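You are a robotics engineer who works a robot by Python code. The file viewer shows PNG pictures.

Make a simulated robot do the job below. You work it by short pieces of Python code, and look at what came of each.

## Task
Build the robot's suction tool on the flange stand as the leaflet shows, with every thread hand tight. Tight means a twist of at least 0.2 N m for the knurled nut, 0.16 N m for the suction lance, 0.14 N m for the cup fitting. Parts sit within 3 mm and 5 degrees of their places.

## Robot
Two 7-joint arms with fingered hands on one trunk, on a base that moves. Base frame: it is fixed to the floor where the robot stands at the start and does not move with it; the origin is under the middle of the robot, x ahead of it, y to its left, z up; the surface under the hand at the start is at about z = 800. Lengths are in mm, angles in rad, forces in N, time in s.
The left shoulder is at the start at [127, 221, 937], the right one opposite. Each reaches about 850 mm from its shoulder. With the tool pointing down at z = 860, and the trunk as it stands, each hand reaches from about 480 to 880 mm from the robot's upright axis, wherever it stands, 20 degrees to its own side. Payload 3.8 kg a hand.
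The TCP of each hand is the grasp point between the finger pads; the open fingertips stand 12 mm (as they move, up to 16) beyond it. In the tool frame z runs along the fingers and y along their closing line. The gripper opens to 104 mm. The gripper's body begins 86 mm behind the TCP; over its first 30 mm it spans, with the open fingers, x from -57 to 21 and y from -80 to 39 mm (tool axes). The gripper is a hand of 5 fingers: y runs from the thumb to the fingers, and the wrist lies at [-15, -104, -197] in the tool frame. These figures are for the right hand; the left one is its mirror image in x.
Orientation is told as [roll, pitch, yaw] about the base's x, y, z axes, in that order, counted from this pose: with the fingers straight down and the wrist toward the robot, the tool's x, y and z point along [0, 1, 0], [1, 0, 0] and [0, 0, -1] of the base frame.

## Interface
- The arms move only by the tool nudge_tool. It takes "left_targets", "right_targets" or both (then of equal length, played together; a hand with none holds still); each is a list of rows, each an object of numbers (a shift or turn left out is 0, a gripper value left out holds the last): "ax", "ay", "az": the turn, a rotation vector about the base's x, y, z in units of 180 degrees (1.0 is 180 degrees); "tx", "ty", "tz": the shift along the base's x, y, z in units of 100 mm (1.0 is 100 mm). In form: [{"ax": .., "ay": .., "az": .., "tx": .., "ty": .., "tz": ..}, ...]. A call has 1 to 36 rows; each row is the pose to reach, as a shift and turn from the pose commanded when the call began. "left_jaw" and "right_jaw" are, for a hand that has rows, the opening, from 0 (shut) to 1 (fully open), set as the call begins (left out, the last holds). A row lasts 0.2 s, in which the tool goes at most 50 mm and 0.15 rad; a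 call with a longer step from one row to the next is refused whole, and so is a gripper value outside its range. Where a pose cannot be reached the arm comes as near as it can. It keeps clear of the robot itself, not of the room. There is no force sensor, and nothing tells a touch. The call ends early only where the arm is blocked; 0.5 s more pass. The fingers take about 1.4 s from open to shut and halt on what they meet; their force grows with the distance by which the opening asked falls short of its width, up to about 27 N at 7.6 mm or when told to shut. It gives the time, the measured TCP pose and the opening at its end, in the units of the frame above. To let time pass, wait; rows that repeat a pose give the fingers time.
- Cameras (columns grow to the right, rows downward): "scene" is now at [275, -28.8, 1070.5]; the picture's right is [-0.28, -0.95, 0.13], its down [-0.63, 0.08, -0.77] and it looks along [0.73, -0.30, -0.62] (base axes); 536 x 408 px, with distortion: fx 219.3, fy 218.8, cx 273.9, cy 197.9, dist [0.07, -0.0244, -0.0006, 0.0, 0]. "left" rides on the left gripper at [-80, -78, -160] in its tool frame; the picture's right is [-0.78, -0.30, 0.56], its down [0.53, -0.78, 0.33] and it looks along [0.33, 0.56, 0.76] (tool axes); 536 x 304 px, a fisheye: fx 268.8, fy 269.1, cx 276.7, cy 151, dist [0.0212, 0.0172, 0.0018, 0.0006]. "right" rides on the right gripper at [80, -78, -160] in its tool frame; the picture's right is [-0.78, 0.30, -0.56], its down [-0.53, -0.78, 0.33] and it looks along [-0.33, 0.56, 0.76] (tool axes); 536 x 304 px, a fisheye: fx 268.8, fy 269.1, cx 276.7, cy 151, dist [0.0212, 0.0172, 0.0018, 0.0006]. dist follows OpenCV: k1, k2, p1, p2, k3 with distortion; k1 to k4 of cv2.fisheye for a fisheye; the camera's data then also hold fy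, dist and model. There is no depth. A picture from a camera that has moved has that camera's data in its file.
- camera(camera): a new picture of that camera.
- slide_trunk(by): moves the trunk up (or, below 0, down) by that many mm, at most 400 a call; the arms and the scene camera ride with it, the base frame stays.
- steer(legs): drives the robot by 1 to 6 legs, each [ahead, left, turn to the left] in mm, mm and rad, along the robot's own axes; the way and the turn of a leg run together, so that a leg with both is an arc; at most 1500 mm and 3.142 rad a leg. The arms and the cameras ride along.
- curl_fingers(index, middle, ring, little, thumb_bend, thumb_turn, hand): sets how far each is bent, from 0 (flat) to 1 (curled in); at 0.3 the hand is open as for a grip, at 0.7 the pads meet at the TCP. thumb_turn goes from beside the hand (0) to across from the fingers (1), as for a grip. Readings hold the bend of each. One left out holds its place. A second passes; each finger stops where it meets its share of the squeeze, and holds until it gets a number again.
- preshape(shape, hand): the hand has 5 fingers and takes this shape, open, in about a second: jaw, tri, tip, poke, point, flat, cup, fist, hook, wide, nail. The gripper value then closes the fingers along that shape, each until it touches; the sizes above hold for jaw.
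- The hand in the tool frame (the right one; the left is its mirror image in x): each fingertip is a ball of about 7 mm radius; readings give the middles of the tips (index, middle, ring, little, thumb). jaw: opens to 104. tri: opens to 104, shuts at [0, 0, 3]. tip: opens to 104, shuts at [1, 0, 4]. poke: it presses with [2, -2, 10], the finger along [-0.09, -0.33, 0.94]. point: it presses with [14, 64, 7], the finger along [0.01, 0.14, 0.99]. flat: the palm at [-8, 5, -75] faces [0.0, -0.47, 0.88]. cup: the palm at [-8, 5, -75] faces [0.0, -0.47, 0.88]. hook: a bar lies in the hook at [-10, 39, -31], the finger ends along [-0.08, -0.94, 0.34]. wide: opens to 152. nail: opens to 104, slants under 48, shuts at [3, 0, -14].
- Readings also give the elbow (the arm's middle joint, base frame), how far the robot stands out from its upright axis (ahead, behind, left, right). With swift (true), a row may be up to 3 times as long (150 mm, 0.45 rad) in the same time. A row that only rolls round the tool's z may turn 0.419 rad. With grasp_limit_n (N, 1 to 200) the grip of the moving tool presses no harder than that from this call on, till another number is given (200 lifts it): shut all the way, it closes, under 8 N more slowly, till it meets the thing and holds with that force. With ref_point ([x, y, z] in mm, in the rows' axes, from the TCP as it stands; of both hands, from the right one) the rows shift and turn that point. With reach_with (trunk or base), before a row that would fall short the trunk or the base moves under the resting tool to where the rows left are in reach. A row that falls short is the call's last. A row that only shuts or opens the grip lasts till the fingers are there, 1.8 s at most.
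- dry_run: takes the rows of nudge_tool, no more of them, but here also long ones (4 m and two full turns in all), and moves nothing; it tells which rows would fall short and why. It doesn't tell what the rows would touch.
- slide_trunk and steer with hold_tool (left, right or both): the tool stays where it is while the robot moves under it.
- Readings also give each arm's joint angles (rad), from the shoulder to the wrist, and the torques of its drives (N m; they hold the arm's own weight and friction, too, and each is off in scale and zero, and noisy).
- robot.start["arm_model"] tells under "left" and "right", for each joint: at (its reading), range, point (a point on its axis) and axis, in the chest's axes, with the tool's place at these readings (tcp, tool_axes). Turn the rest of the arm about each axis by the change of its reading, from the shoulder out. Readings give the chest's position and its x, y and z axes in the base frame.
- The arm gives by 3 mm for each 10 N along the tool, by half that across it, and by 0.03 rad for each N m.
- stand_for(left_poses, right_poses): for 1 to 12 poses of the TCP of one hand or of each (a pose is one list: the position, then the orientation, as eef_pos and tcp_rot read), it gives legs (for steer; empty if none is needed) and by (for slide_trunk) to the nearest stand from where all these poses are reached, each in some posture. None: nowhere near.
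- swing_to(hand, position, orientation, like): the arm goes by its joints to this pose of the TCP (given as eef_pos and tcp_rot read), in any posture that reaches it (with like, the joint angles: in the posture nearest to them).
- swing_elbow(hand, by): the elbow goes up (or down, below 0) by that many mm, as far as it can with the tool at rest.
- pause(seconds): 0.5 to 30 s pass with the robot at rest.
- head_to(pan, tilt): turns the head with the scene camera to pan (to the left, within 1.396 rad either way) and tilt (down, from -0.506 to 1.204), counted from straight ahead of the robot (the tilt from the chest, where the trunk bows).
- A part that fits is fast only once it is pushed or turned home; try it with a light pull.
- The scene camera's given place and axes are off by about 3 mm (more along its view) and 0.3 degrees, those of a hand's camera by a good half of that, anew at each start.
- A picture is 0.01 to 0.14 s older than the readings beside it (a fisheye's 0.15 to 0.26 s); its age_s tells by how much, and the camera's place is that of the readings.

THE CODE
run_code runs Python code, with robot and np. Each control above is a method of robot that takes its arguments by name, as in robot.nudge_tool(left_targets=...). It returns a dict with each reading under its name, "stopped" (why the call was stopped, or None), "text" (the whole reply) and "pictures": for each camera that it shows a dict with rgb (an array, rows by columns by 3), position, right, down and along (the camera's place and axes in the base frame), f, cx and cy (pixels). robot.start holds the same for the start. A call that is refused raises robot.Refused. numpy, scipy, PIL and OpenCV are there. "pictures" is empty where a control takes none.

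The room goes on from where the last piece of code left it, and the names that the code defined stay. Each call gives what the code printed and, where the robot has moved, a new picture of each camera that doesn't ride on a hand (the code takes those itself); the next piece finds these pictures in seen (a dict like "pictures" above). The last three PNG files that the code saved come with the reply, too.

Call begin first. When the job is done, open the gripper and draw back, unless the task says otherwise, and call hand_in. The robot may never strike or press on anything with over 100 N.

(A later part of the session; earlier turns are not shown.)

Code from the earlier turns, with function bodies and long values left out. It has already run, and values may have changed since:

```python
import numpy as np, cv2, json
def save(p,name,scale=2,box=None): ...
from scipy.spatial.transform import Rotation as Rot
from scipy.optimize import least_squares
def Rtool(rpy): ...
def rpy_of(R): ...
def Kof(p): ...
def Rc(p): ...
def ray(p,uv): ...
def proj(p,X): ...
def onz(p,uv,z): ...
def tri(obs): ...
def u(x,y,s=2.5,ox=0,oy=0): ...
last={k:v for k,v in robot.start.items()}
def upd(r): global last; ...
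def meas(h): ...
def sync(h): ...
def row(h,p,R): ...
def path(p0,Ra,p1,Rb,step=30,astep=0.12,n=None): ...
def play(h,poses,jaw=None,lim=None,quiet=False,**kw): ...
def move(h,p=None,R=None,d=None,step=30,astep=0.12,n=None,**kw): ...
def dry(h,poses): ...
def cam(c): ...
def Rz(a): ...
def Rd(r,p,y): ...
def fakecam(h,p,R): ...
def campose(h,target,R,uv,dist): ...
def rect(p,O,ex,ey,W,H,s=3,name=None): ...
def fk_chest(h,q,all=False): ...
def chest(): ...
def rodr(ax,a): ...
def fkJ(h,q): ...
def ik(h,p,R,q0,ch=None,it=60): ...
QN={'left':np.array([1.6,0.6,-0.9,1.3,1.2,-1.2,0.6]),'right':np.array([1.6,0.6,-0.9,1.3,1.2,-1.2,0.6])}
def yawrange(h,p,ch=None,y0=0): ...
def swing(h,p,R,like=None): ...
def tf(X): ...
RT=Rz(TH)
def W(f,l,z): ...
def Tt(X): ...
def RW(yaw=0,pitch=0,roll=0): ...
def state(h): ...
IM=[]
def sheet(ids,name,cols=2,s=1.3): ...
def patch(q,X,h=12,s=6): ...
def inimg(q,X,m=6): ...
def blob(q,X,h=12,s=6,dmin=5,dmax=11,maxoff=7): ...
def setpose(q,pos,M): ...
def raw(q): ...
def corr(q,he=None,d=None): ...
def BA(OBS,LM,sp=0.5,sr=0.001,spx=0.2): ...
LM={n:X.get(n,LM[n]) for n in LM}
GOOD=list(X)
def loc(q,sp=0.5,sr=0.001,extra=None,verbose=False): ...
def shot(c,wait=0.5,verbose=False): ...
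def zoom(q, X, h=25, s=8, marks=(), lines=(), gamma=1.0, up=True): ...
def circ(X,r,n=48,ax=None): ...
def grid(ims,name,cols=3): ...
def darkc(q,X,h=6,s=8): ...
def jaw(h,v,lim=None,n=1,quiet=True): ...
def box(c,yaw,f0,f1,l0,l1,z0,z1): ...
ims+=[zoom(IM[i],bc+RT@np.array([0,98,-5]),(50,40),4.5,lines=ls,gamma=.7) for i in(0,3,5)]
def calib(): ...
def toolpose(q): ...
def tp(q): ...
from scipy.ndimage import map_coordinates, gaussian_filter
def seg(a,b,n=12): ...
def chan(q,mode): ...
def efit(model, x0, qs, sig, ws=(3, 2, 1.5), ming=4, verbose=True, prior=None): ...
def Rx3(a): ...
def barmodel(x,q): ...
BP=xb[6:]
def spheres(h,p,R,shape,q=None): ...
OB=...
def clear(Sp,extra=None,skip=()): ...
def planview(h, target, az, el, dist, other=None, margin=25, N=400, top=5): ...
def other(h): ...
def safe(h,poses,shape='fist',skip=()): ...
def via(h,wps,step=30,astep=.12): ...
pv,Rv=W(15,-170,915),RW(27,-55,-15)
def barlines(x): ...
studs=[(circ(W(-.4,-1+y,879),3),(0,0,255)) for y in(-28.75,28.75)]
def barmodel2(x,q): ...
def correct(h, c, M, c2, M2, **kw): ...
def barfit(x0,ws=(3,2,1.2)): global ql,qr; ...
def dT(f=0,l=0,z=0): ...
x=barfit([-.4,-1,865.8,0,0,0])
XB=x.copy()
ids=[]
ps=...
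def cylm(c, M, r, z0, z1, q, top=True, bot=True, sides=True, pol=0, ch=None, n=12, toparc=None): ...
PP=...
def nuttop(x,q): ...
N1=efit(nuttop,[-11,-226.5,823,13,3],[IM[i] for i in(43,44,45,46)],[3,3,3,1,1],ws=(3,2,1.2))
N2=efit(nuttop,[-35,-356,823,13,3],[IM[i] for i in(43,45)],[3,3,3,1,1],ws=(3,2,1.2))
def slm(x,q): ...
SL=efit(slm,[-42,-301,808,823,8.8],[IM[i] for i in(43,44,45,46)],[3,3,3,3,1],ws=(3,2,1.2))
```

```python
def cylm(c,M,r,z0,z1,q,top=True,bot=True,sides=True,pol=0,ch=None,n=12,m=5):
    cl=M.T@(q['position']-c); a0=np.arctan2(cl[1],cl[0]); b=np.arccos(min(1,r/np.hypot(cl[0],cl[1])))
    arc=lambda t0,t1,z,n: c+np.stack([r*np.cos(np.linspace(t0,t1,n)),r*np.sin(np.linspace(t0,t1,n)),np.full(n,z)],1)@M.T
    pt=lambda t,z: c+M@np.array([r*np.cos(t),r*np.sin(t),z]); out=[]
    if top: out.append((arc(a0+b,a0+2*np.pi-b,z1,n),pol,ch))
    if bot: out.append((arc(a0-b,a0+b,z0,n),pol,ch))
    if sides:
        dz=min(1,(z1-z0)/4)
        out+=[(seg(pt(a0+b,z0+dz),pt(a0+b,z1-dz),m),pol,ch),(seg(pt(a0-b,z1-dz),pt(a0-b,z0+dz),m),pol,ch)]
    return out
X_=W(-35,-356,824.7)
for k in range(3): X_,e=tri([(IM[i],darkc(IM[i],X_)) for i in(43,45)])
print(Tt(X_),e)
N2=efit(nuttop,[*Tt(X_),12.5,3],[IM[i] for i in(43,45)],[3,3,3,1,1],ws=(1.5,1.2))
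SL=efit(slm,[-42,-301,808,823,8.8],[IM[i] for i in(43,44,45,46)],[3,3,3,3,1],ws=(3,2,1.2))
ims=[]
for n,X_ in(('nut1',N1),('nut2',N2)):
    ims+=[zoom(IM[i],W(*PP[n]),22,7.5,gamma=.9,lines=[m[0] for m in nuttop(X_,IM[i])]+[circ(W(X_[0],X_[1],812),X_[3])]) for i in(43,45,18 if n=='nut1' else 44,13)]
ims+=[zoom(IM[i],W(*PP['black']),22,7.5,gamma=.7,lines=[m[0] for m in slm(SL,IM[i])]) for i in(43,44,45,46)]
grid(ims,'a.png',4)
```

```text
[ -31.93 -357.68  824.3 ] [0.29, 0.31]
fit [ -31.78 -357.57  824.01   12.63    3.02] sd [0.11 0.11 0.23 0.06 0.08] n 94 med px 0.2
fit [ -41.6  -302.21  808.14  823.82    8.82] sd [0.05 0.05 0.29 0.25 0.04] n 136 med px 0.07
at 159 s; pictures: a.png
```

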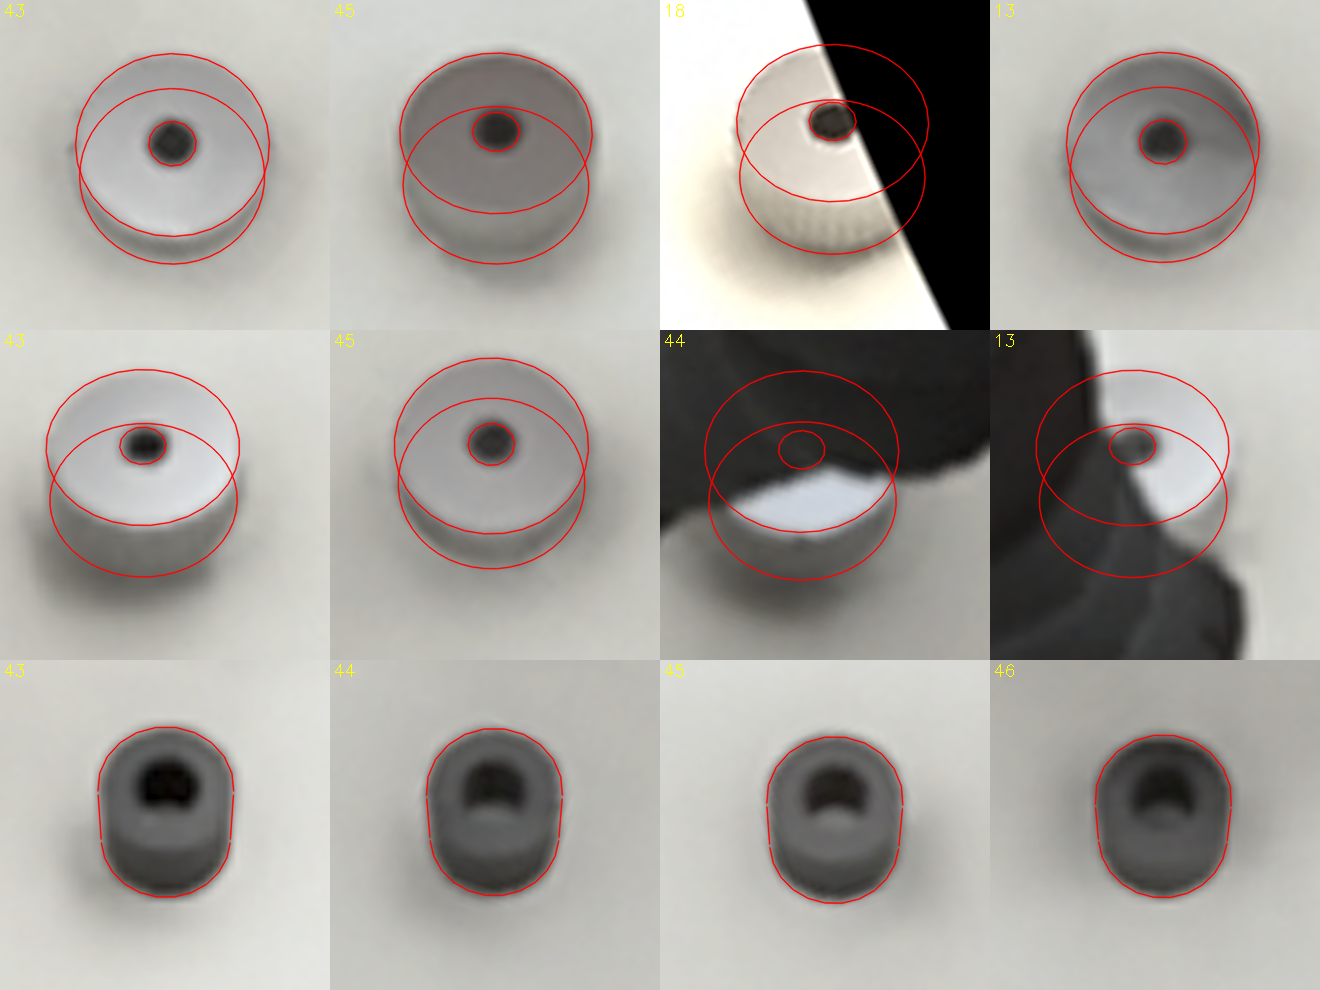

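```python
OB['bar']=[(W(0,l,858),30) for l in range(-90,111,20)]
upd(robot.preshape(shape='fist',hand='left'))
sw=[]
for y in range(-110,131,30):
    for l in(-30,28):
        qq,e=ik('right',W(0,l,880),RW(y),QN['right']); sw.append(spheres('right',W(0,l,880),RW(y),'tri',qq if e<2 else None))
sw=np.vstack(sw)
V=planview('left',W(0,0,880),-15,10,190,sw,N=2500,margin=15)
move('right',W(-12,-227,930),RW(0),quiet=True)
upd(robot.preshape(shape='tri',hand='right'))
move('right',W(N1[0]-1,N1[1],850),RW(0),jaw=0.45,step=20)
q=shot('right',verbose=True); print(tp(q)); save(q,'a.png',2.5)
```

```text
1.1 T [-11.77 159.51 882.11] rpy [  2. -55.   4.] clr 17 uv [477.  72.] az/el/d [-19.   9. 191.] q [ 0.97  0.82 -1.29  2.24 -0.68 -1.42  1.51]
1.2 T [-23.1  155.22 882.33] rpy [ -0. -51.  10.] clr 20 uv [475.  80.] az/el/d [-15.  13. 193.] q [ 1.05  0.78 -1.35  2.27 -0.58 -1.57  1.51]
1.29 T [-12.04 136.54 895.84] rpy [  4. -54.  -1.] clr 15 uv [453. 105.] az/el/d [-14.  13. 195.] q [ 1.02  0.79 -1.3   2.25 -0.62 -1.4   1.45]
1.46 T [-27.16 149.08 904.91] rpy [  7. -58.   0.] clr 34 uv [472. 102.] az/el/d [-14.  11. 205.] q [ 1.01  0.8  -1.35  2.29 -0.73 -1.5   1.45]
1.64 T [-28.73 135.24 883.93] rpy [  9. -52.  -6.] clr 19 uv [428.  82.] az/el/d [-13.   9. 210.] q [ 1.01  0.81 -1.33  2.3  -0.6  -1.42  1.39]
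right T[ -11.86 -227.31  850.  ] rpy [ 0.1 -0.1  0.1] err [ 0.9  -0.58  0.  ] rot [ 0.06 -0.11  0.08] w 46.3 t 164.7
loc ['sFR', 'rFL', 'rBL'] [ 0.1  -0.44 -0.93] [-0.03  0.01  0.02] res 0.13
cam-pose 47 T[ -11.67 -227.07  849.76] rpy [ 0.06 -0.1   0.07] nlm 3
at 165 s; pictures: scene, a.png
```

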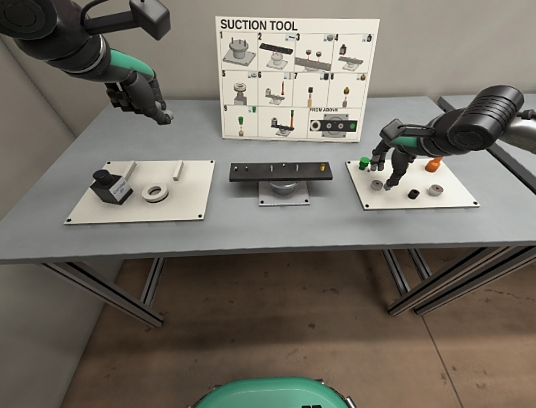

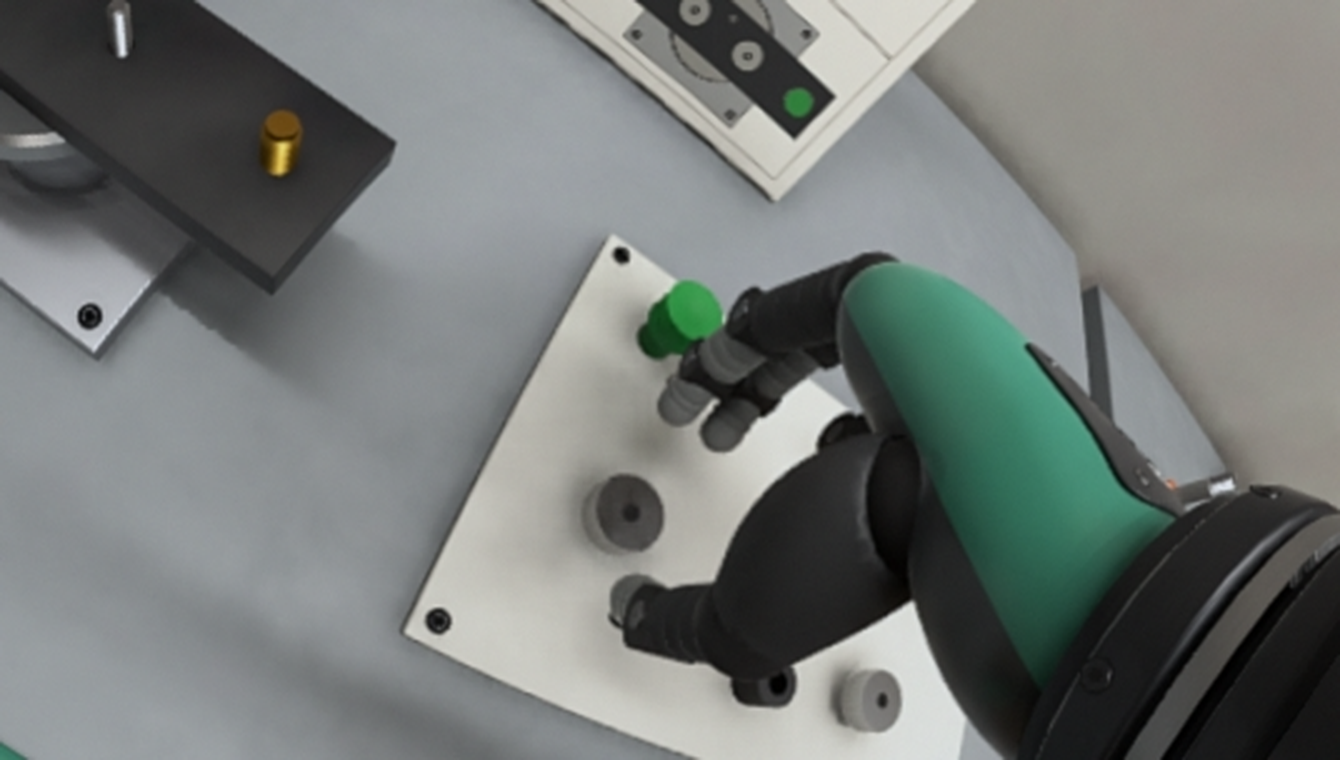

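```python
def servo(h,pT,tol=0.6,it=3,gain=0.9,verbose=True):
    for k in range(it+1):
        q=shot(h); e=np.array(pT)-toolpose(q)[0]
        if np.linalg.norm(e)<tol or k==it: break
        move(h,d=e*gain,n=1,quiet=True)
    if verbose: print(tp(q),'left',RT.T@e)
    return q
move('right',W(N1[0]-1.5,N1[1],825),step=8)
q=servo('right',W(N1[0]-1,N1[1],823),tol=.8)
jaw('right',0,lim=20,n=3); print(state('right'),last['right_fingertips'])
q=shot('right',verbose=True); print(tp(q)); x=efit(nuttop,N1,[q],[2,2,.3,.01,.01],ws=(2,1.5))
grid([zoom(q,W(*N1[:3]),40,10,lines=[m[0] for m in nuttop(x,q)],gamma=.7)],'a.png',1)
```

```text
right T[ -13.66 -227.41  824.  ] rpy [ 0.1 -0.1  0.1] err [-0.4  -0.68 -1.  ] rot [ 0.06 -0.11  0.08] w 45.5 t 166.5
cam-pose 49 T[ -13.09 -226.16  823.12] rpy [ 0.05 -0.08  0.09] nlm 3 left [ 0.33 -0.57 -0.12]
right T[ -13.7  -224.18  824.  ] rpy [ 0.1 -0.1  0.1] err [-0.4   2.09 -0.15] rot [ 0.06 -0.11  0.08] w 14.5 t 170.0 [[8.4, 12.3, 4.7], [-9.2, 12.5, 3.9], [-23.6, -6.5, -61.2], [-35.3, -8.2, -67.5], [-0.5, -20.3, 3.0]]
loc ['sFR', 'rFL', 'rBL'] [0.8  1.65 0.08] [ 0.01 -0.06 -0.02] res 0.12
cam-pose 50 T[ -13.09 -226.12  823.15] rpy [ 0.06 -0.08  0.08] nlm 3
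fit [ -13.22 -226.64  824.69   12.46    3.05] sd [0.19 0.22 0.29 0.01 0.01] n 18 med px 0.58
at 170 s; pictures: scene, a.png
```

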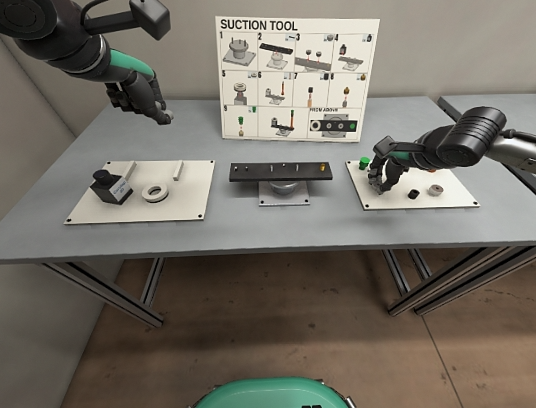

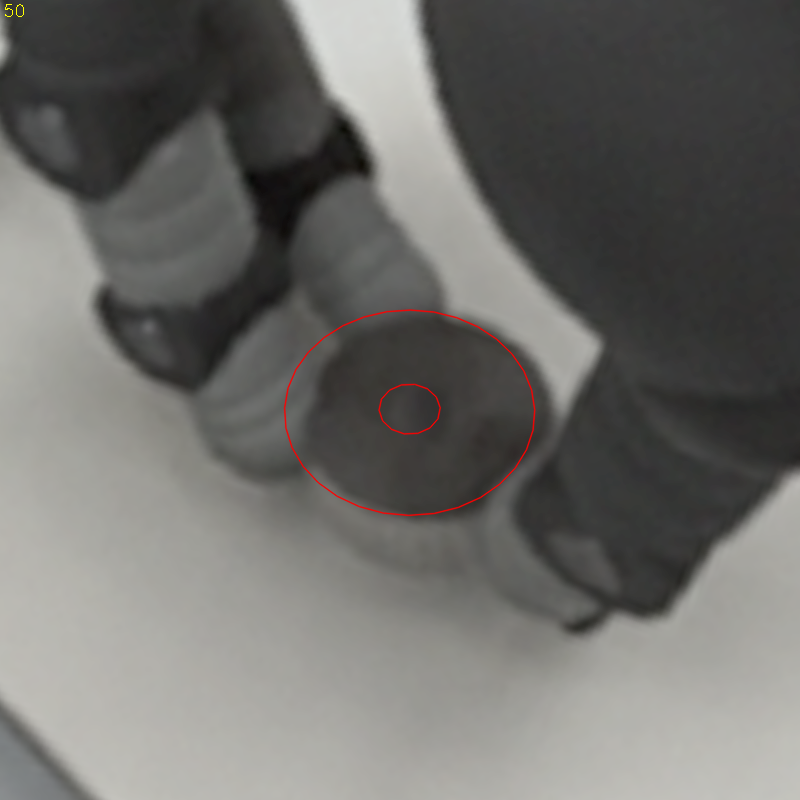

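```python
move('right',d=[0,0,24],step=8); q=shot('right'); grid([zoom(q,W(-14,-227,835),40,8,gamma=.7)],'a.png',1)
move('right',W(-13,-226,925),step=25,quiet=True)
plv,Rlv=W(-27,149,903),RW(0,-57,7)
ps=via('left',[(W(-30,200,980),RW(0,-30,4)),(W(-30,170,950),Rlv),(plv,Rlv)]); c=safe('left',ps); print(dry('left',ps)[:100])
if c>20: play('left',ps); print(last['left_joint angles'],last['left_elbow'])
SLF=np.array([-0.43,-0.97+28.75]); SRT=np.array([-0.43,-0.97-28.75])
ps=via('right',[(W(*SLF,920),RW(75))],astep=.14); c=safe('right',ps,'tri',skip=('bar','stand')); print(dry('right',ps)[:100])
```

```text
right T[ -13.36 -227.61  848.7 ] rpy [ 0.1 -0.1  0.1] err [-0.06 -1.35  0.55] rot [ 0.06 -0.11  0.08] w 14.5 t 171.5
clear [139, 135, 131, 127, 124, 112, 100, 88, 77, 54, 33] ikerr 0 q [ 1.73  0.75 -2.02  2.3  -0.41 -1.75  1.82]
every row is in reach
left fingertips at the last pose, as now bent (base frame): [[684.0, -20.0, 92
left T[-28.12 149.26 903.7 ] rpy [  6.8 -57.2   0.2] err [-1.12  0.26  0.7 ] rot [-0.13 -0.18 -0.  ] w 0.0 t 175.8
[1.702, 0.75, -2.009, 2.293, -0.431, -1.744, 1.819] [638.1, 337.7, 1037.9]
clear [70, 69, 68, 102, 102, 101, 100, 100, 77, 54] ikerr 0 q [ 1.69  0.59 -1.29  1.52  1.72 -1.19 -0.43]
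every row is in reach
right fingertips at the last pose, as now bent (base frame): [[714.0, -136.0,
at 176 s; pictures: scene, a.png
```

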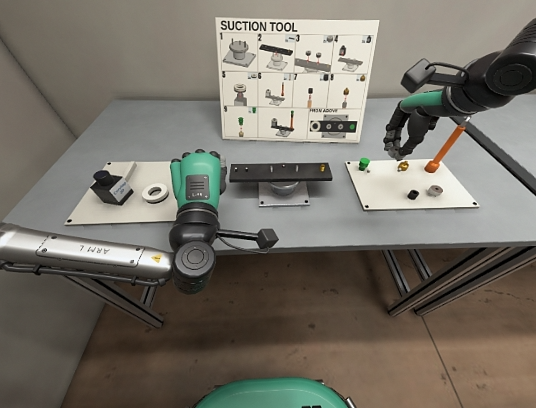

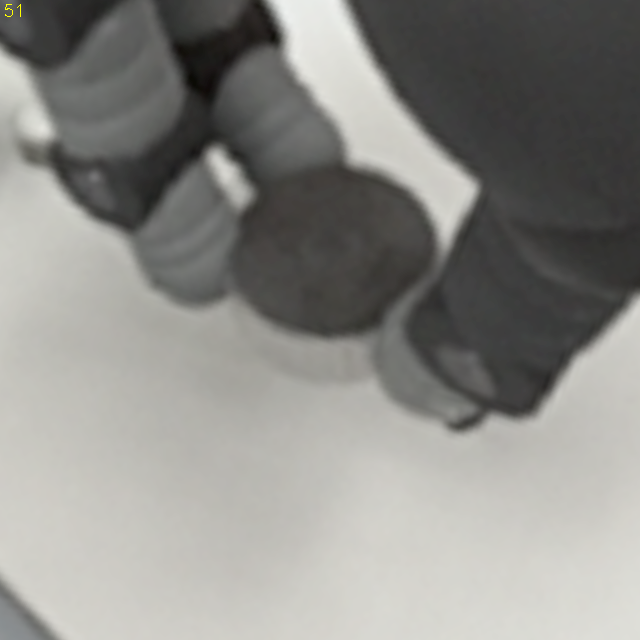

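```python
play('right',ps)
move('right',W(SLF[0]+0.6,SLF[1]+2.4,902),step=9)
qr=shot('right',verbose=True); ql=shot('left',0,verbose=True); print(tp(qr))
save(ql,'a.png',2.5)
grid([zoom(q,W(*SLF,890),35,9,gamma=.7,lines=studs) for q in(ql,qr)],'b.png',2)
```

```text
right T[ -0.71  27.22 920.2 ] rpy [ 0.3 -0.3 75.1] err [-0.28 -0.56  0.2 ] rot [0.37 0.26 0.08] w 13.2 t 178.2
right T[ -0.9   29.74 901.1 ] rpy [ 0.2  0.2 75. ] err [-1.07 -0.44 -0.9 ] rot [-0.12  0.21 -0.03] w 12.7 t 179.4
loc ['sFR'] [ 0.01 -1.71  0.15] [-0.06 -0.   -0.01] res 0.04
loc ['sFL'] [-0.69 -0.23 -0.73] [ 0.    0.03 -0.01] res 0.03
cam-pose 52 T[ -1.73  28.82 901.7 ] rpy [ 0.14  0.15 74.93] nlm 1
at 180 s; pictures: scene, a.png, b.png
```

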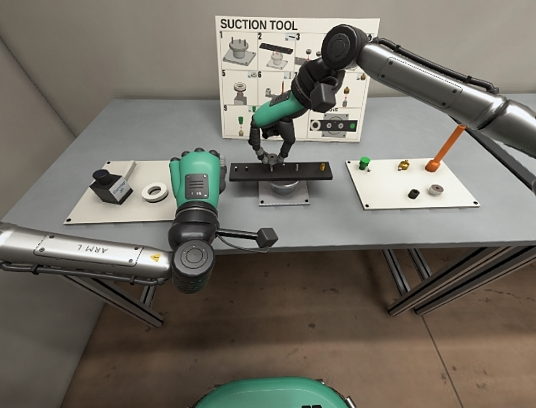

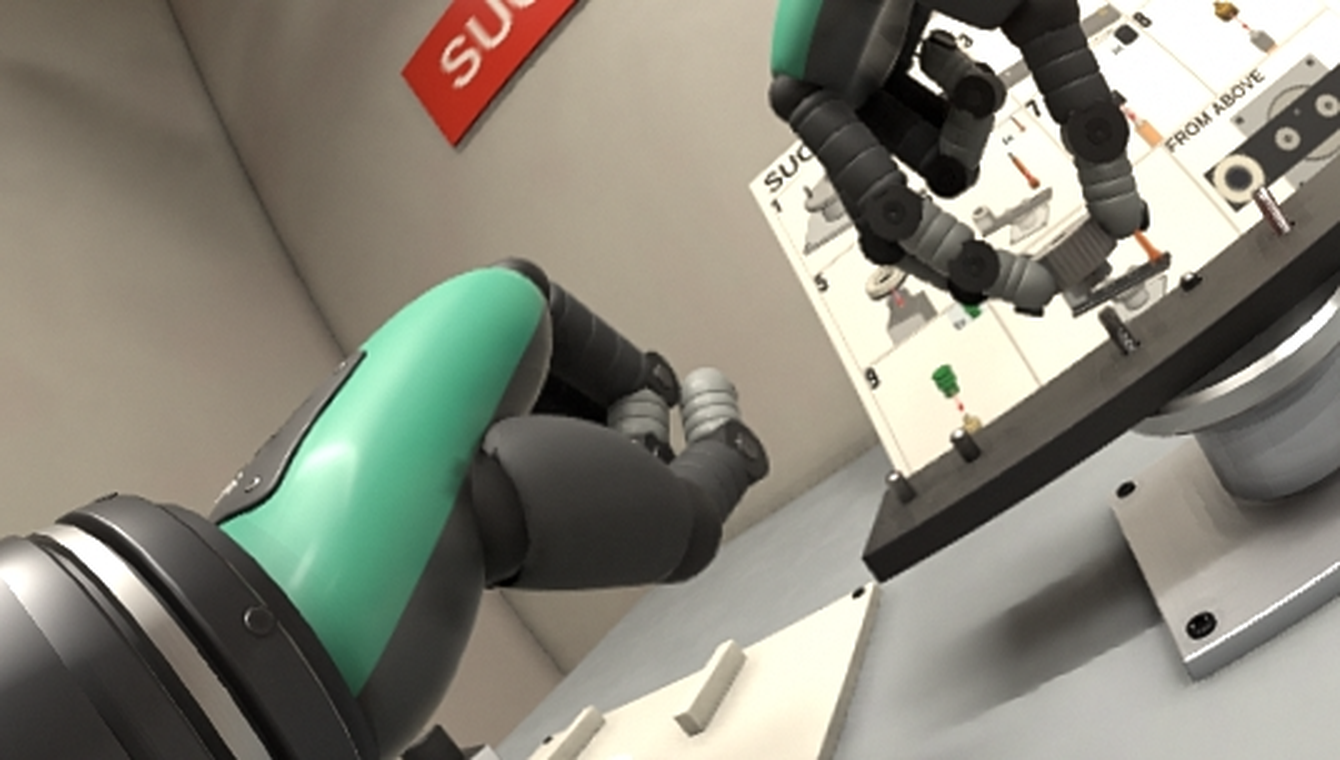

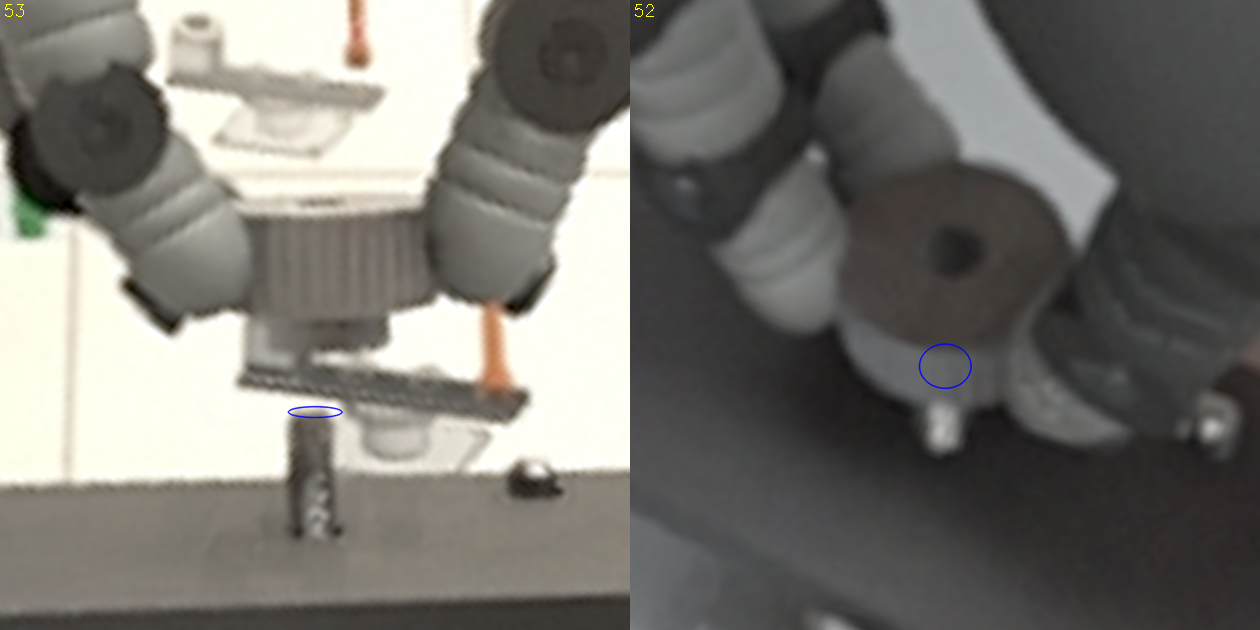

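```python
import inspect
def efit(model,x0,qs,sig,ws=(3,2,1.5),ming=4,verbose=True,prior=None,extra=None):
    x=np.array(x0,float); sig=np.array(sig,float); xp=np.array(x0 if prior is None else prior,float)
    for w in ws:
        M=[]
        for q in qs:
            mm=[]
            for pts,pol,ch in model(x,q):
                uv=proj(q,pts); t=np.gradient(uv,axis=0); t/=np.linalg.norm(t,axis=1)[:,None]+1e-9; nr=np.stack([-t[:,1],t[:,0]],1)
                ss=np.arange(-w-.5,w+.51,.125); Pp=uv[:,None]+ss[None,:,None]*nr[:,None]
                key='sp'+str(ch)
                if key not in q: q[key]=spline_filter(chan(q,ch),3)
                pr=map_coordinates(q[key],[Pp[...,1],Pp[...,0]],order=3,mode='nearest',prefilter=False)
                g=pr[:,8:]-pr[:,:-8]; g=g*pol if pol else abs(g); k=g.argmax(1); gm=g.max(1)
                ok=(gm>ming)&(k>0)&(k<g.shape[1]-1)&(uv[:,0]>2)&(uv[:,1]>2)&(uv[:,0]<q['rgb'].shape[1]-3)&(uv[:,1]<q['rgb'].shape[0]-3)
                if 'occ' in q: ok&=~occluded(q,pts)
                mm.append((uv+ss[4:-4][k][:,None]*nr,nr,ok))
            M.append([np.concatenate([m[j] for m in mm]) for j in range(3)] if mm else None)
        def f(x):
            r=[np.zeros(0)]
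            for q,mm in zip(qs,M):
                if mm is None: continue
                uv=proj(q,np.vstack([m[0] for m in model(x,q)])); r.append((((uv-mm[0])*mm[1]).sum(1))[mm[2]]/.3)
            if extra: r.append(extra(x))
            return np.r_[np.concatenate(r),(x-xp)/sig]
        s=least_squares(f,x,loss='cauchy',f_scale=1.5); x=s.x
    n=len(s.fun)-len(x); efit.M=M
    if verbose: print('fit',x,'sd',np.sqrt(np.diag(np.linalg.pinv(s.jac.T@s.jac))),'n',n,'med px',round(float(np.median(abs(s.fun[:n])))*.3,2) if n else None)
    return x
from scipy.ndimage import spline_filter
def occluded(q,pts):
    o=q['occ']; d=pts-q['position']; L=np.linalg.norm(d,axis=1); d=d/L[:,None]; c=o[:,:3]-q['position']
    t=d@c.T; dist2=(c**2).sum(1)[None]-t**2
    return ((dist2<o[:,3]**2)&(t>0)&(t<L[:,None]+o[:,3]*.3)).any(1)
def handocc(q):
    out=[]
    for h in('left','right'):
        rd=q['rd']; p,R=(toolpose(q) if h==q['cam'] else (np.array(rd[h+'_eef_pos']),Rtool(rd[h+'_tcp_rot']))); sx=1 if h=='right' else -1
        tips=np.array(rd[h+'_fingertips']); a=[(-15*sx,-10,-100,42),(-15*sx,-60,-150,42),(-20*sx,5,-75,32)]
        if rd[h+'_shape']=='fist': a+=[(-10*sx,0,-45,45)]
        else:
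            for k,t in enumerate(tips):
                if t[2]<-35: continue
                sg=-1 if k==4 else 1; kn=t+[0,sg*(20 if k<4 else 12),-32]; b=np.array([t[0],sg*28,-75])
                a+=[(*t,8)]+[(*v,11) for v in seg(t+(kn-t)*.3,kn,4)]+[(*v,12 if k<4 else 17) for v in seg(kn,b,5)[1:]]
        a=np.array(a,float); out.append(np.c_[p+a[:,:3]@R.T,a[:,3]])
    return np.vstack(out)
def boxedges(c,M,lo,hi,q,step=5,inset=2):
    cl=M.T@(q['position']-c); lo=np.array(lo,float); hi=np.array(hi,float); out=[]
    for ax in range(3):
        j,k=[a for a in range(3) if a!=ax]
        for sj in(0,1):
            for sk in(0,1):
                vis=(cl[j]>hi[j] if sj else cl[j]<lo[j]) or (cl[k]>hi[k] if sk else cl[k]<lo[k])
                if not vis: continue
                a=np.zeros(3); a[j]=(lo,hi)[sj][j]; a[k]=(lo,hi)[sk][k]; b=a.copy(); a[ax]=lo[ax]+inset; b[ax]=hi[ax]-inset
                out.append((c+seg(a,b,max(3,int((hi[ax]-lo[ax])/step)))@M.T,0,None))
    return out
BLL=122.
def barfull(x,q):
    ll=x[6] if len(x)>6 else BLL
    return boxedges(W(*XB[:3]),Rx3(XB[3:]),[-BP[0],BP[1],-BP[3]],[BP[0],BLL,0],q) if x is None else None
def barbox(x,q,ll=None):
    ref=boxedges(np.zeros(3),np.eye(3),[-BP[0],BP[1],-BP[3]],[BP[0],122,0],{'position':Rx3(XB[3:]).T@(q['position']-W(*XB[:3]))})
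    ll=x[6] if len(x)>6 else BLL; out=[]
    for p_,a,b in ref:
        p_=p_.copy(); p_[:,1]+=(p_[:,1]>=122-1e-6)*(ll-122); out.append((W(*x[:3])+p_@Rx3(x[3:6]).T,a,b))
    return out
for i in(41,42,43,47,53): IM[i]['occ']=handocc(IM[i])
x=efit(barbox,[*XB,122],[IM[i] for i in(41,42,43,47,53)],[1,1,1,.02,.02,1,2],ws=(2,1.2),prior=[*XB[:3],0,0,XB[5],122])
grid([zoom(IM[i],W(0,0,860),(130,55),5,gamma=.7,lines=[m[0] for m in barbox(x,IM[i])]) for i in(53,52)],'b.png',1)
```

```text
fit [ -0.46  -1.42 865.22  -0.13  -0.01  -0.67 122.7 ] sd [0.04 0.04 0.03 0.02 0.02 0.03 0.12] n 481 med px 0.18
at 180 s; pictures: b.png
```

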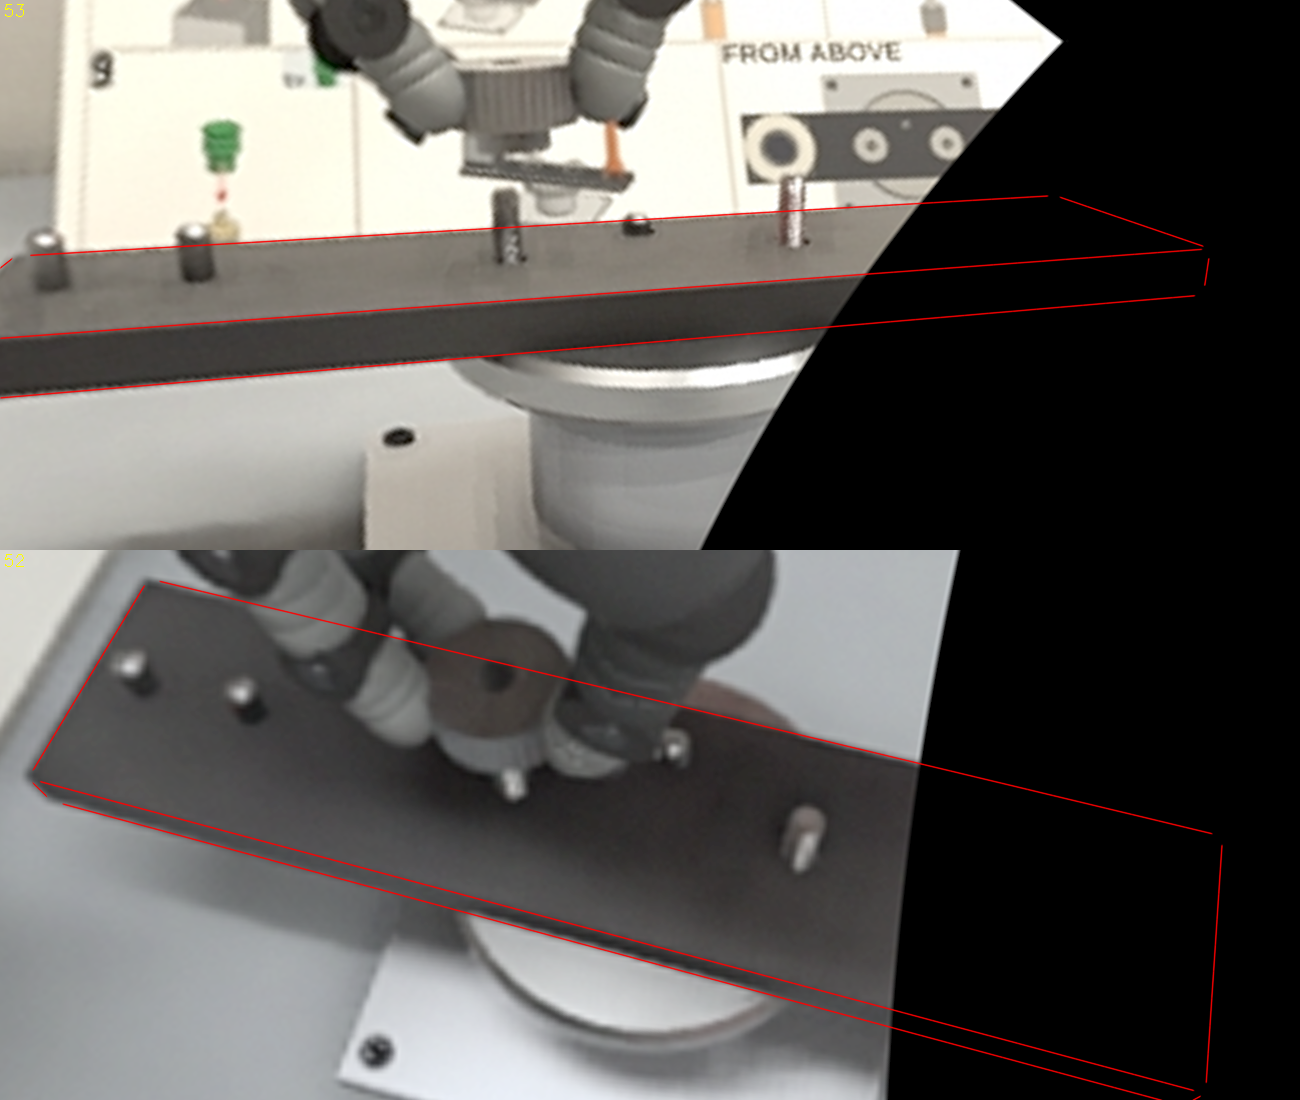

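```python
XB=np.r_[x[:3],0,0,x[5]]; XB[2]=865.3; BLL=x[6]
STUDS={'L':SLF,'R':SRT}; EXTRA=[]
def worldm(q):
    out=barbox(XB,q)
    for s_ in STUDS.values(): out+=cylm(W(*s_,0),RT,2.8,870,878.5,q,top=False,bot=False,m=4)
    for fn in EXTRA: out+=fn(q)
    return out
def loc2(q,verbose=False):
    q['occ']=handocc(q); c=q['position']; base=worldm(q); pos0,M0=corr(q)['position'],Rc(corr(q))
    ob=[(LM[n],b[0]) for n in GOOD for b in [blob(q,LM[n],h=9,dmin=6.3,dmax=10,maxoff=2.)] if b and not occluded(q,LM[n][None])[0]]
    mv=lambda x,P_: c+(P_-c)@cv2.Rodrigues(np.radians(x[3:]))[0].T+x[:3]
    ex=(lambda x:(np.atleast_2d(proj(q,mv(x,np.array([o[0] for o in ob]))))-np.array([o[1] for o in ob])).ravel()/.12) if ob else None
    x=efit(lambda x,q:[(mv(x,p_),a,b) for p_,a,b in base],np.zeros(6),[q],[.5,.5,.5,.06,.06,.06],ws=(1.8,1.1),verbose=verbose,extra=ex,prior=np.r_[c-pos0,0,0,0])
    Rm=cv2.Rodrigues(np.radians(x[3:]))[0]; o=setpose(q,c-Rm.T@x[:3],Rm.T@Rc(q)); IM[q['id']]=o; return o
def look(wait=0.4):
    global ql,qr
    qr=loc2(shot('right',wait)); ql=loc2(shot('left',0)); return ql,qr
ql=loc2(ql,True); qr=loc2(qr,True); print(tp(qr))
def Rtilt(a,b): return RT@Rot.from_rotvec(np.radians([a,b,0])).as_matrix()
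def nutm(x,q):
    c=W(*x[:3]); M=Rtilt(x[3],x[4]); cl=M.T@(q['position']-c); T=lambda p:c+p@M.T
    low=cl[2]<0.45*np.hypot(*cl[:2])
    if low:
        out=cylm(c,M,12.5,4,16.5,q,top=False,sides=False,n=16)+cylm(c,M,12.5,16.5,16.5,q,top=False,sides=False,n=16)+cylm(c,M,NC,0,3.5,q,top=False,m=3)
        out+=[(T(circ([0,0,16.5],3,10)),0,None)][:0]
    else: out=[(T(circ([0,0,16.5],12.5,36)),0,None),(T(circ([0,0,16.5],3.05,16)),0,None)]+cylm(c,M,12.5,4,16.5,q,top=False,sides=False)
    return out
NC=7.5
def nutlines(x):
    c=W(*x[:3]); M=Rtilt(x[3],x[4]); return [c+circ([0,0,z],r)@M.T for z,r in[(0,NC),(4,12.5),(16.5,12.5),(16.5,3)]]
def noocc(q): return {k:v for k,v in q.items() if k!='occ'}
xn=efit(nutm,[-1.3,26.5,886.5,0,0],[noocc(ql),noocc(qr)],[2,2,2,4,4],ws=(2.5,1.5,1.2))
grid([zoom(q,W(*SLF,890),25,13,gamma=.7,lines=studs+nutlines(xn)) for q in(ql,qr)],'b.png',2)
p_,R_=toolpose(qr); print('in tool',R_.T@(W(*xn[:3])-p_))
```

```text
fit [ 0.19  0.16 -1.33 -0.14 -0.24 -0.01] sd [0.15 0.19 0.17 0.03 0.04 0.04] n 125 med px 0.09
fit [-0.21 -1.01  0.37  0.23 -0.02  0.13] sd [0.2  0.38 0.2  0.08 0.05 0.04] n 101 med px 0.15
cam-pose 52 T[ -1.6   29.   901.23] rpy [ 0.01  0.34 74.8 ] nlm 1
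fit [ -0.48  26.66 886.3   -1.04   0.19] sd [0.12 0.11 0.11 0.39 0.52] n 88 med px 0.3
in tool [-1.69 -1.87 14.95]
at 180 s; pictures: b.png
```

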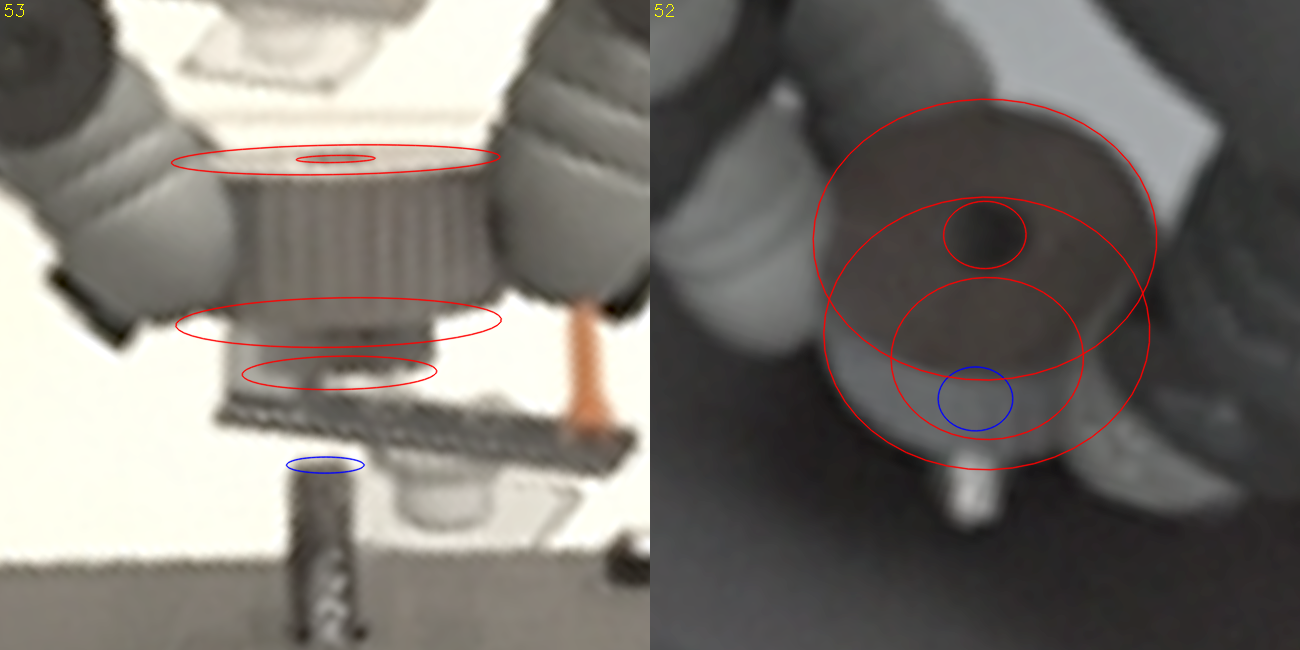

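```python
NH=15.1; NC=7.3
def nutm(x,q):
    c=W(*x[:3]); M=Rtilt(x[3],x[4]); cl=M.T@(q['position']-c); T=lambda p:c+p@M.T
    low=cl[2]<0.45*np.hypot(*cl[:2])
    if low:
        cut=lambda L:[(p_[3:-3],a,b) for p_,a,b in L]
        out=cut(cylm(c,M,12.5,4,NH,q,top=False,sides=False,n=20)+cylm(c,M,12.5,NH,NH,q,top=False,sides=False,n=20))+cylm(c,M,NC,0,3.5,q,top=False,m=3)
    else: out=[(T(circ([0,0,NH],12.4,36)),0,None),(T(circ([0,0,NH],3.05,16)),0,None)]+cylm(c,M,12.5,4,NH,q,top=False,sides=False)
    return out
def nutlines(x):
    c=W(*x[:3]); M=Rtilt(x[3],x[4]); return [c+circ([0,0,z],r)@M.T for z,r in[(0,NC),(4,12.5),(NH,12.5),(NH,3)]]
def nutfit(x0,ws=(2.5,1.5,1.2),new=True,name='b.png',S_=None):
    if new: look()
    x=efit(nutm,x0,[noocc(ql),noocc(qr)],[2,2,2,2,2],ws=ws)
    p_,R_=toolpose(qr); print(tp(qr),'nut in tool',R_.T@(W(*x[:3])-p_),'w',last['right_grip_width'])
    if name: grid([zoom(q,W(x0[0],x0[1],x0[2]+4),25,13,gamma=.7,lines=studs+nutlines(x)) for q in(ql,qr)],name,2)
    return x
xn=nutfit(xn+[0,0,1,0,0],new=False)
correct('right',W(*xn[:3]),Rtilt(*xn[3:]*.7),W(*SLF,881),Rtilt(0,0),n=3)
xn=nutfit([*SLF,881,0,0])
```

```text
fit [ -0.55  26.53 887.62  -1.21   0.42] sd [0.09 0.09 0.1  0.37 0.45] n 97 med px 0.2
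cam-pose 52 T[ -1.6   29.   901.23] rpy [ 0.01  0.34 74.8 ] nlm 1 nut in tool [-1.65 -2.03 13.62] w 13.3
right T[ -1.19  30.7  895.1 ] rpy [ 0.  -0.9 74.9] err [-1.41 -0.52 -0.33] rot [ 0.04  0.05 -0.15] w 13.4 t 180.6
Traceback (most recent call last):
  File "code46", line 14, in nutfit
    if new: look()
            ~~~~^^
  File "code45", line 18, in look
    qr=loc2(shot('right',wait)); ql=loc2(shot('left',0)); return ql,qr
            ~~~~^^^^^^^^^^^^^^
  File "code19", line 19, in shot
    q=_shot(c,wait)
  File "code15", line 12, in shot
    if wait: upd(robot.pause(seconds=wait))
                 ~~~~~~~~~~~^^^^^^^^^^^^^^
Refused: 0.4 is not a number from 0.5 to 30
at 181 s; pictures: scene, b.png
```

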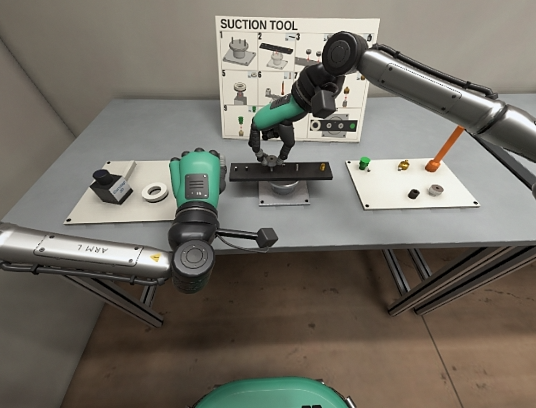

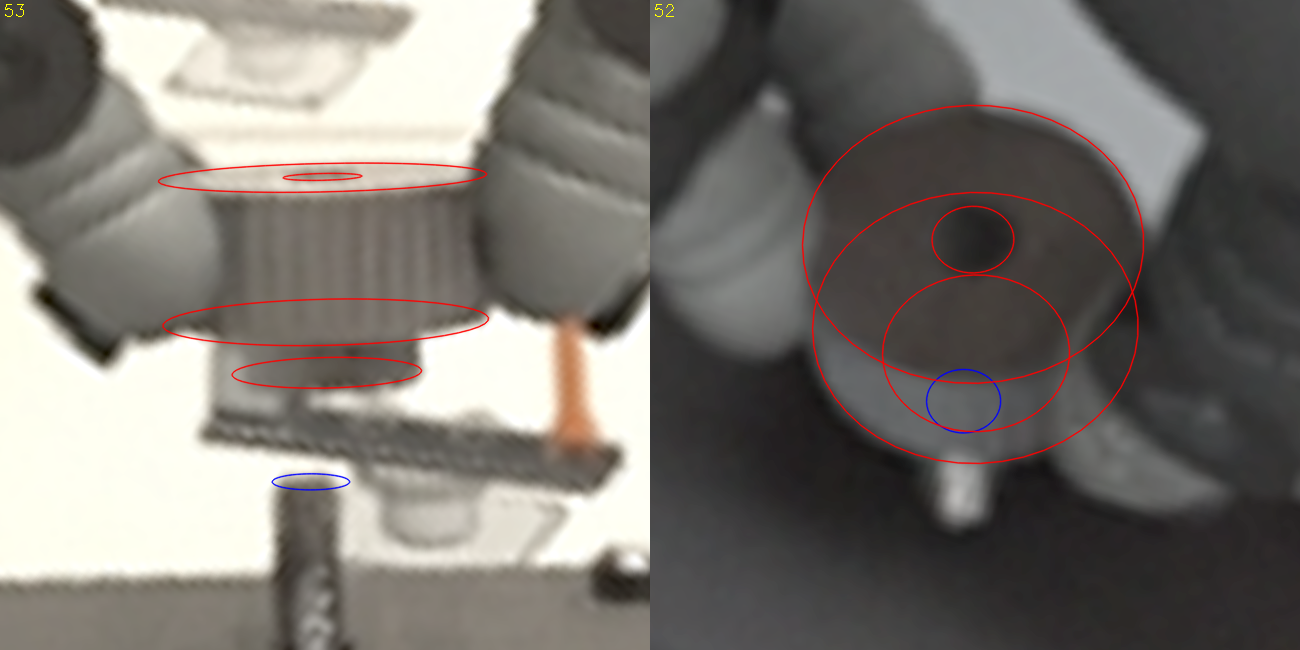

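```python
look.__defaults__=(0.5,)
SLF=SLF+[0,0.2]
xn=nutfit([*SLF,881,0,0])
```

```text
fit [ -0.4   27.64 881.43  -0.09   0.66] sd [0.09 0.1  0.1  0.39 0.48] n 88 med px 0.2
cam-pose 54 T[ -0.98  29.95 894.88] rpy [-0.06 -0.88 74.81] nlm 3 nut in tool [-1.15 -2.28 13.42] w 13.4
at 181 s; pictures: scene, b.png
```

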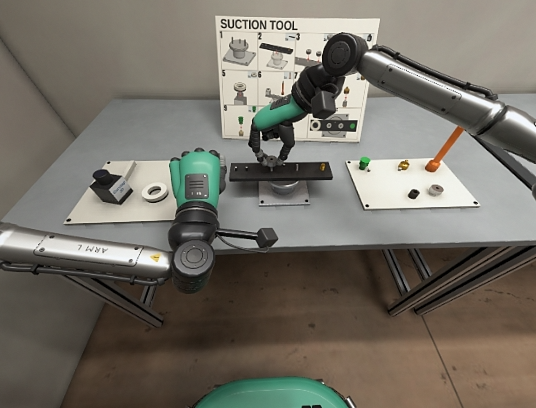

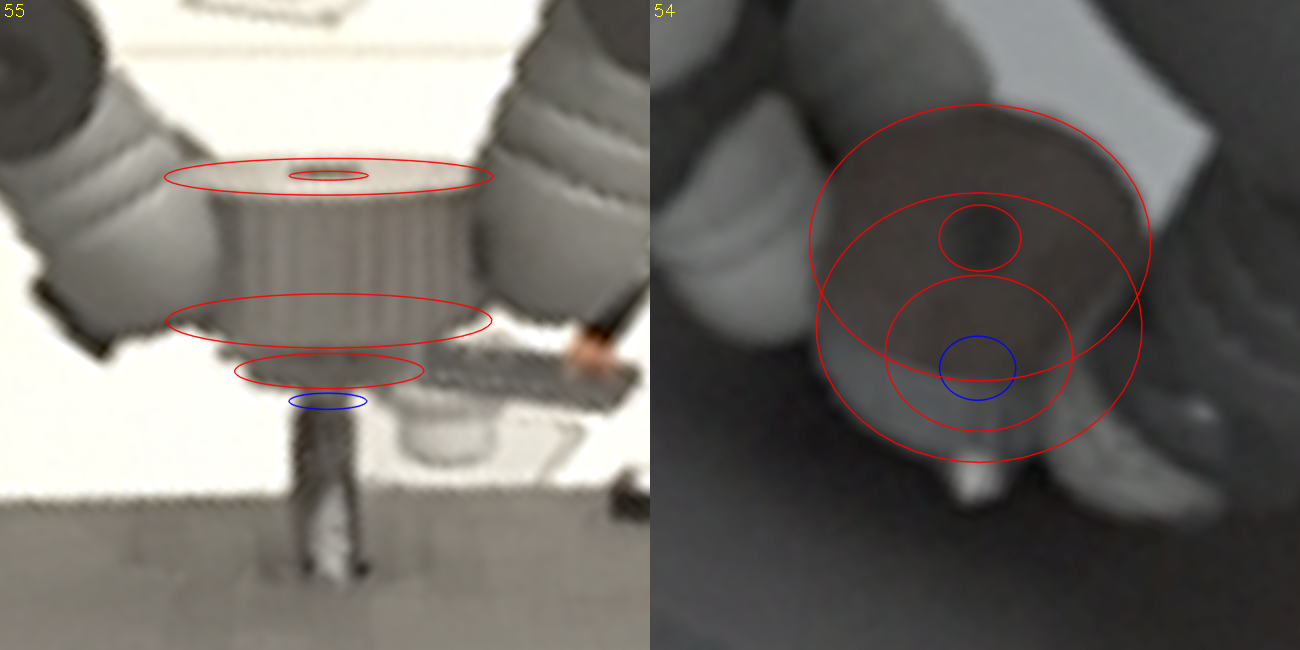

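```python
move('right',d=dT(0,0.3,-3),n=3); xn=nutfit(xn+[0,0,-2.8,0,0],name='a.png')
move('right',d=dT(0,0,-2),n=2); xn=nutfit(xn+[0,0,-1.2,0,0])
```

```text
right T[  0.99  30.42 892.1 ] rpy [-0.  -1.  74.9] err [ 0.77 -1.1  -0.33] rot [ 0.15  0.02 -0.15] w 13.4 t 182.1
fit [ -0.87  27.76 877.47   0.11  -0.49] sd [0.1  0.15 0.12 0.47 0.53] n 77 med px 0.25
cam-pose 56 T[ -1.06  30.13 891.18] rpy [-0.07 -0.82 74.8 ] nlm 3 nut in tool [-0.78 -2.44 13.67] w 13.4
right T[  0.56  30.67 889.5 ] rpy [-0.  -1.  74.9] err [ 0.33 -0.85 -0.93] rot [ 0.15  0.02 -0.15] w 13.0 t 183.5
fit [ -0.58  28.13 875.26   0.18   1.07] sd [0.09 0.1  0.1  0.41 0.47] n 77 med px 0.18
cam-pose 58 T[ -1.26  30.3  888.92] rpy [-0.12 -0.9  74.8 ] nlm 3 nut in tool [-1.19 -2.13 13.63] w 13.0
at 184 s; pictures: scene, a.png, b.png
```

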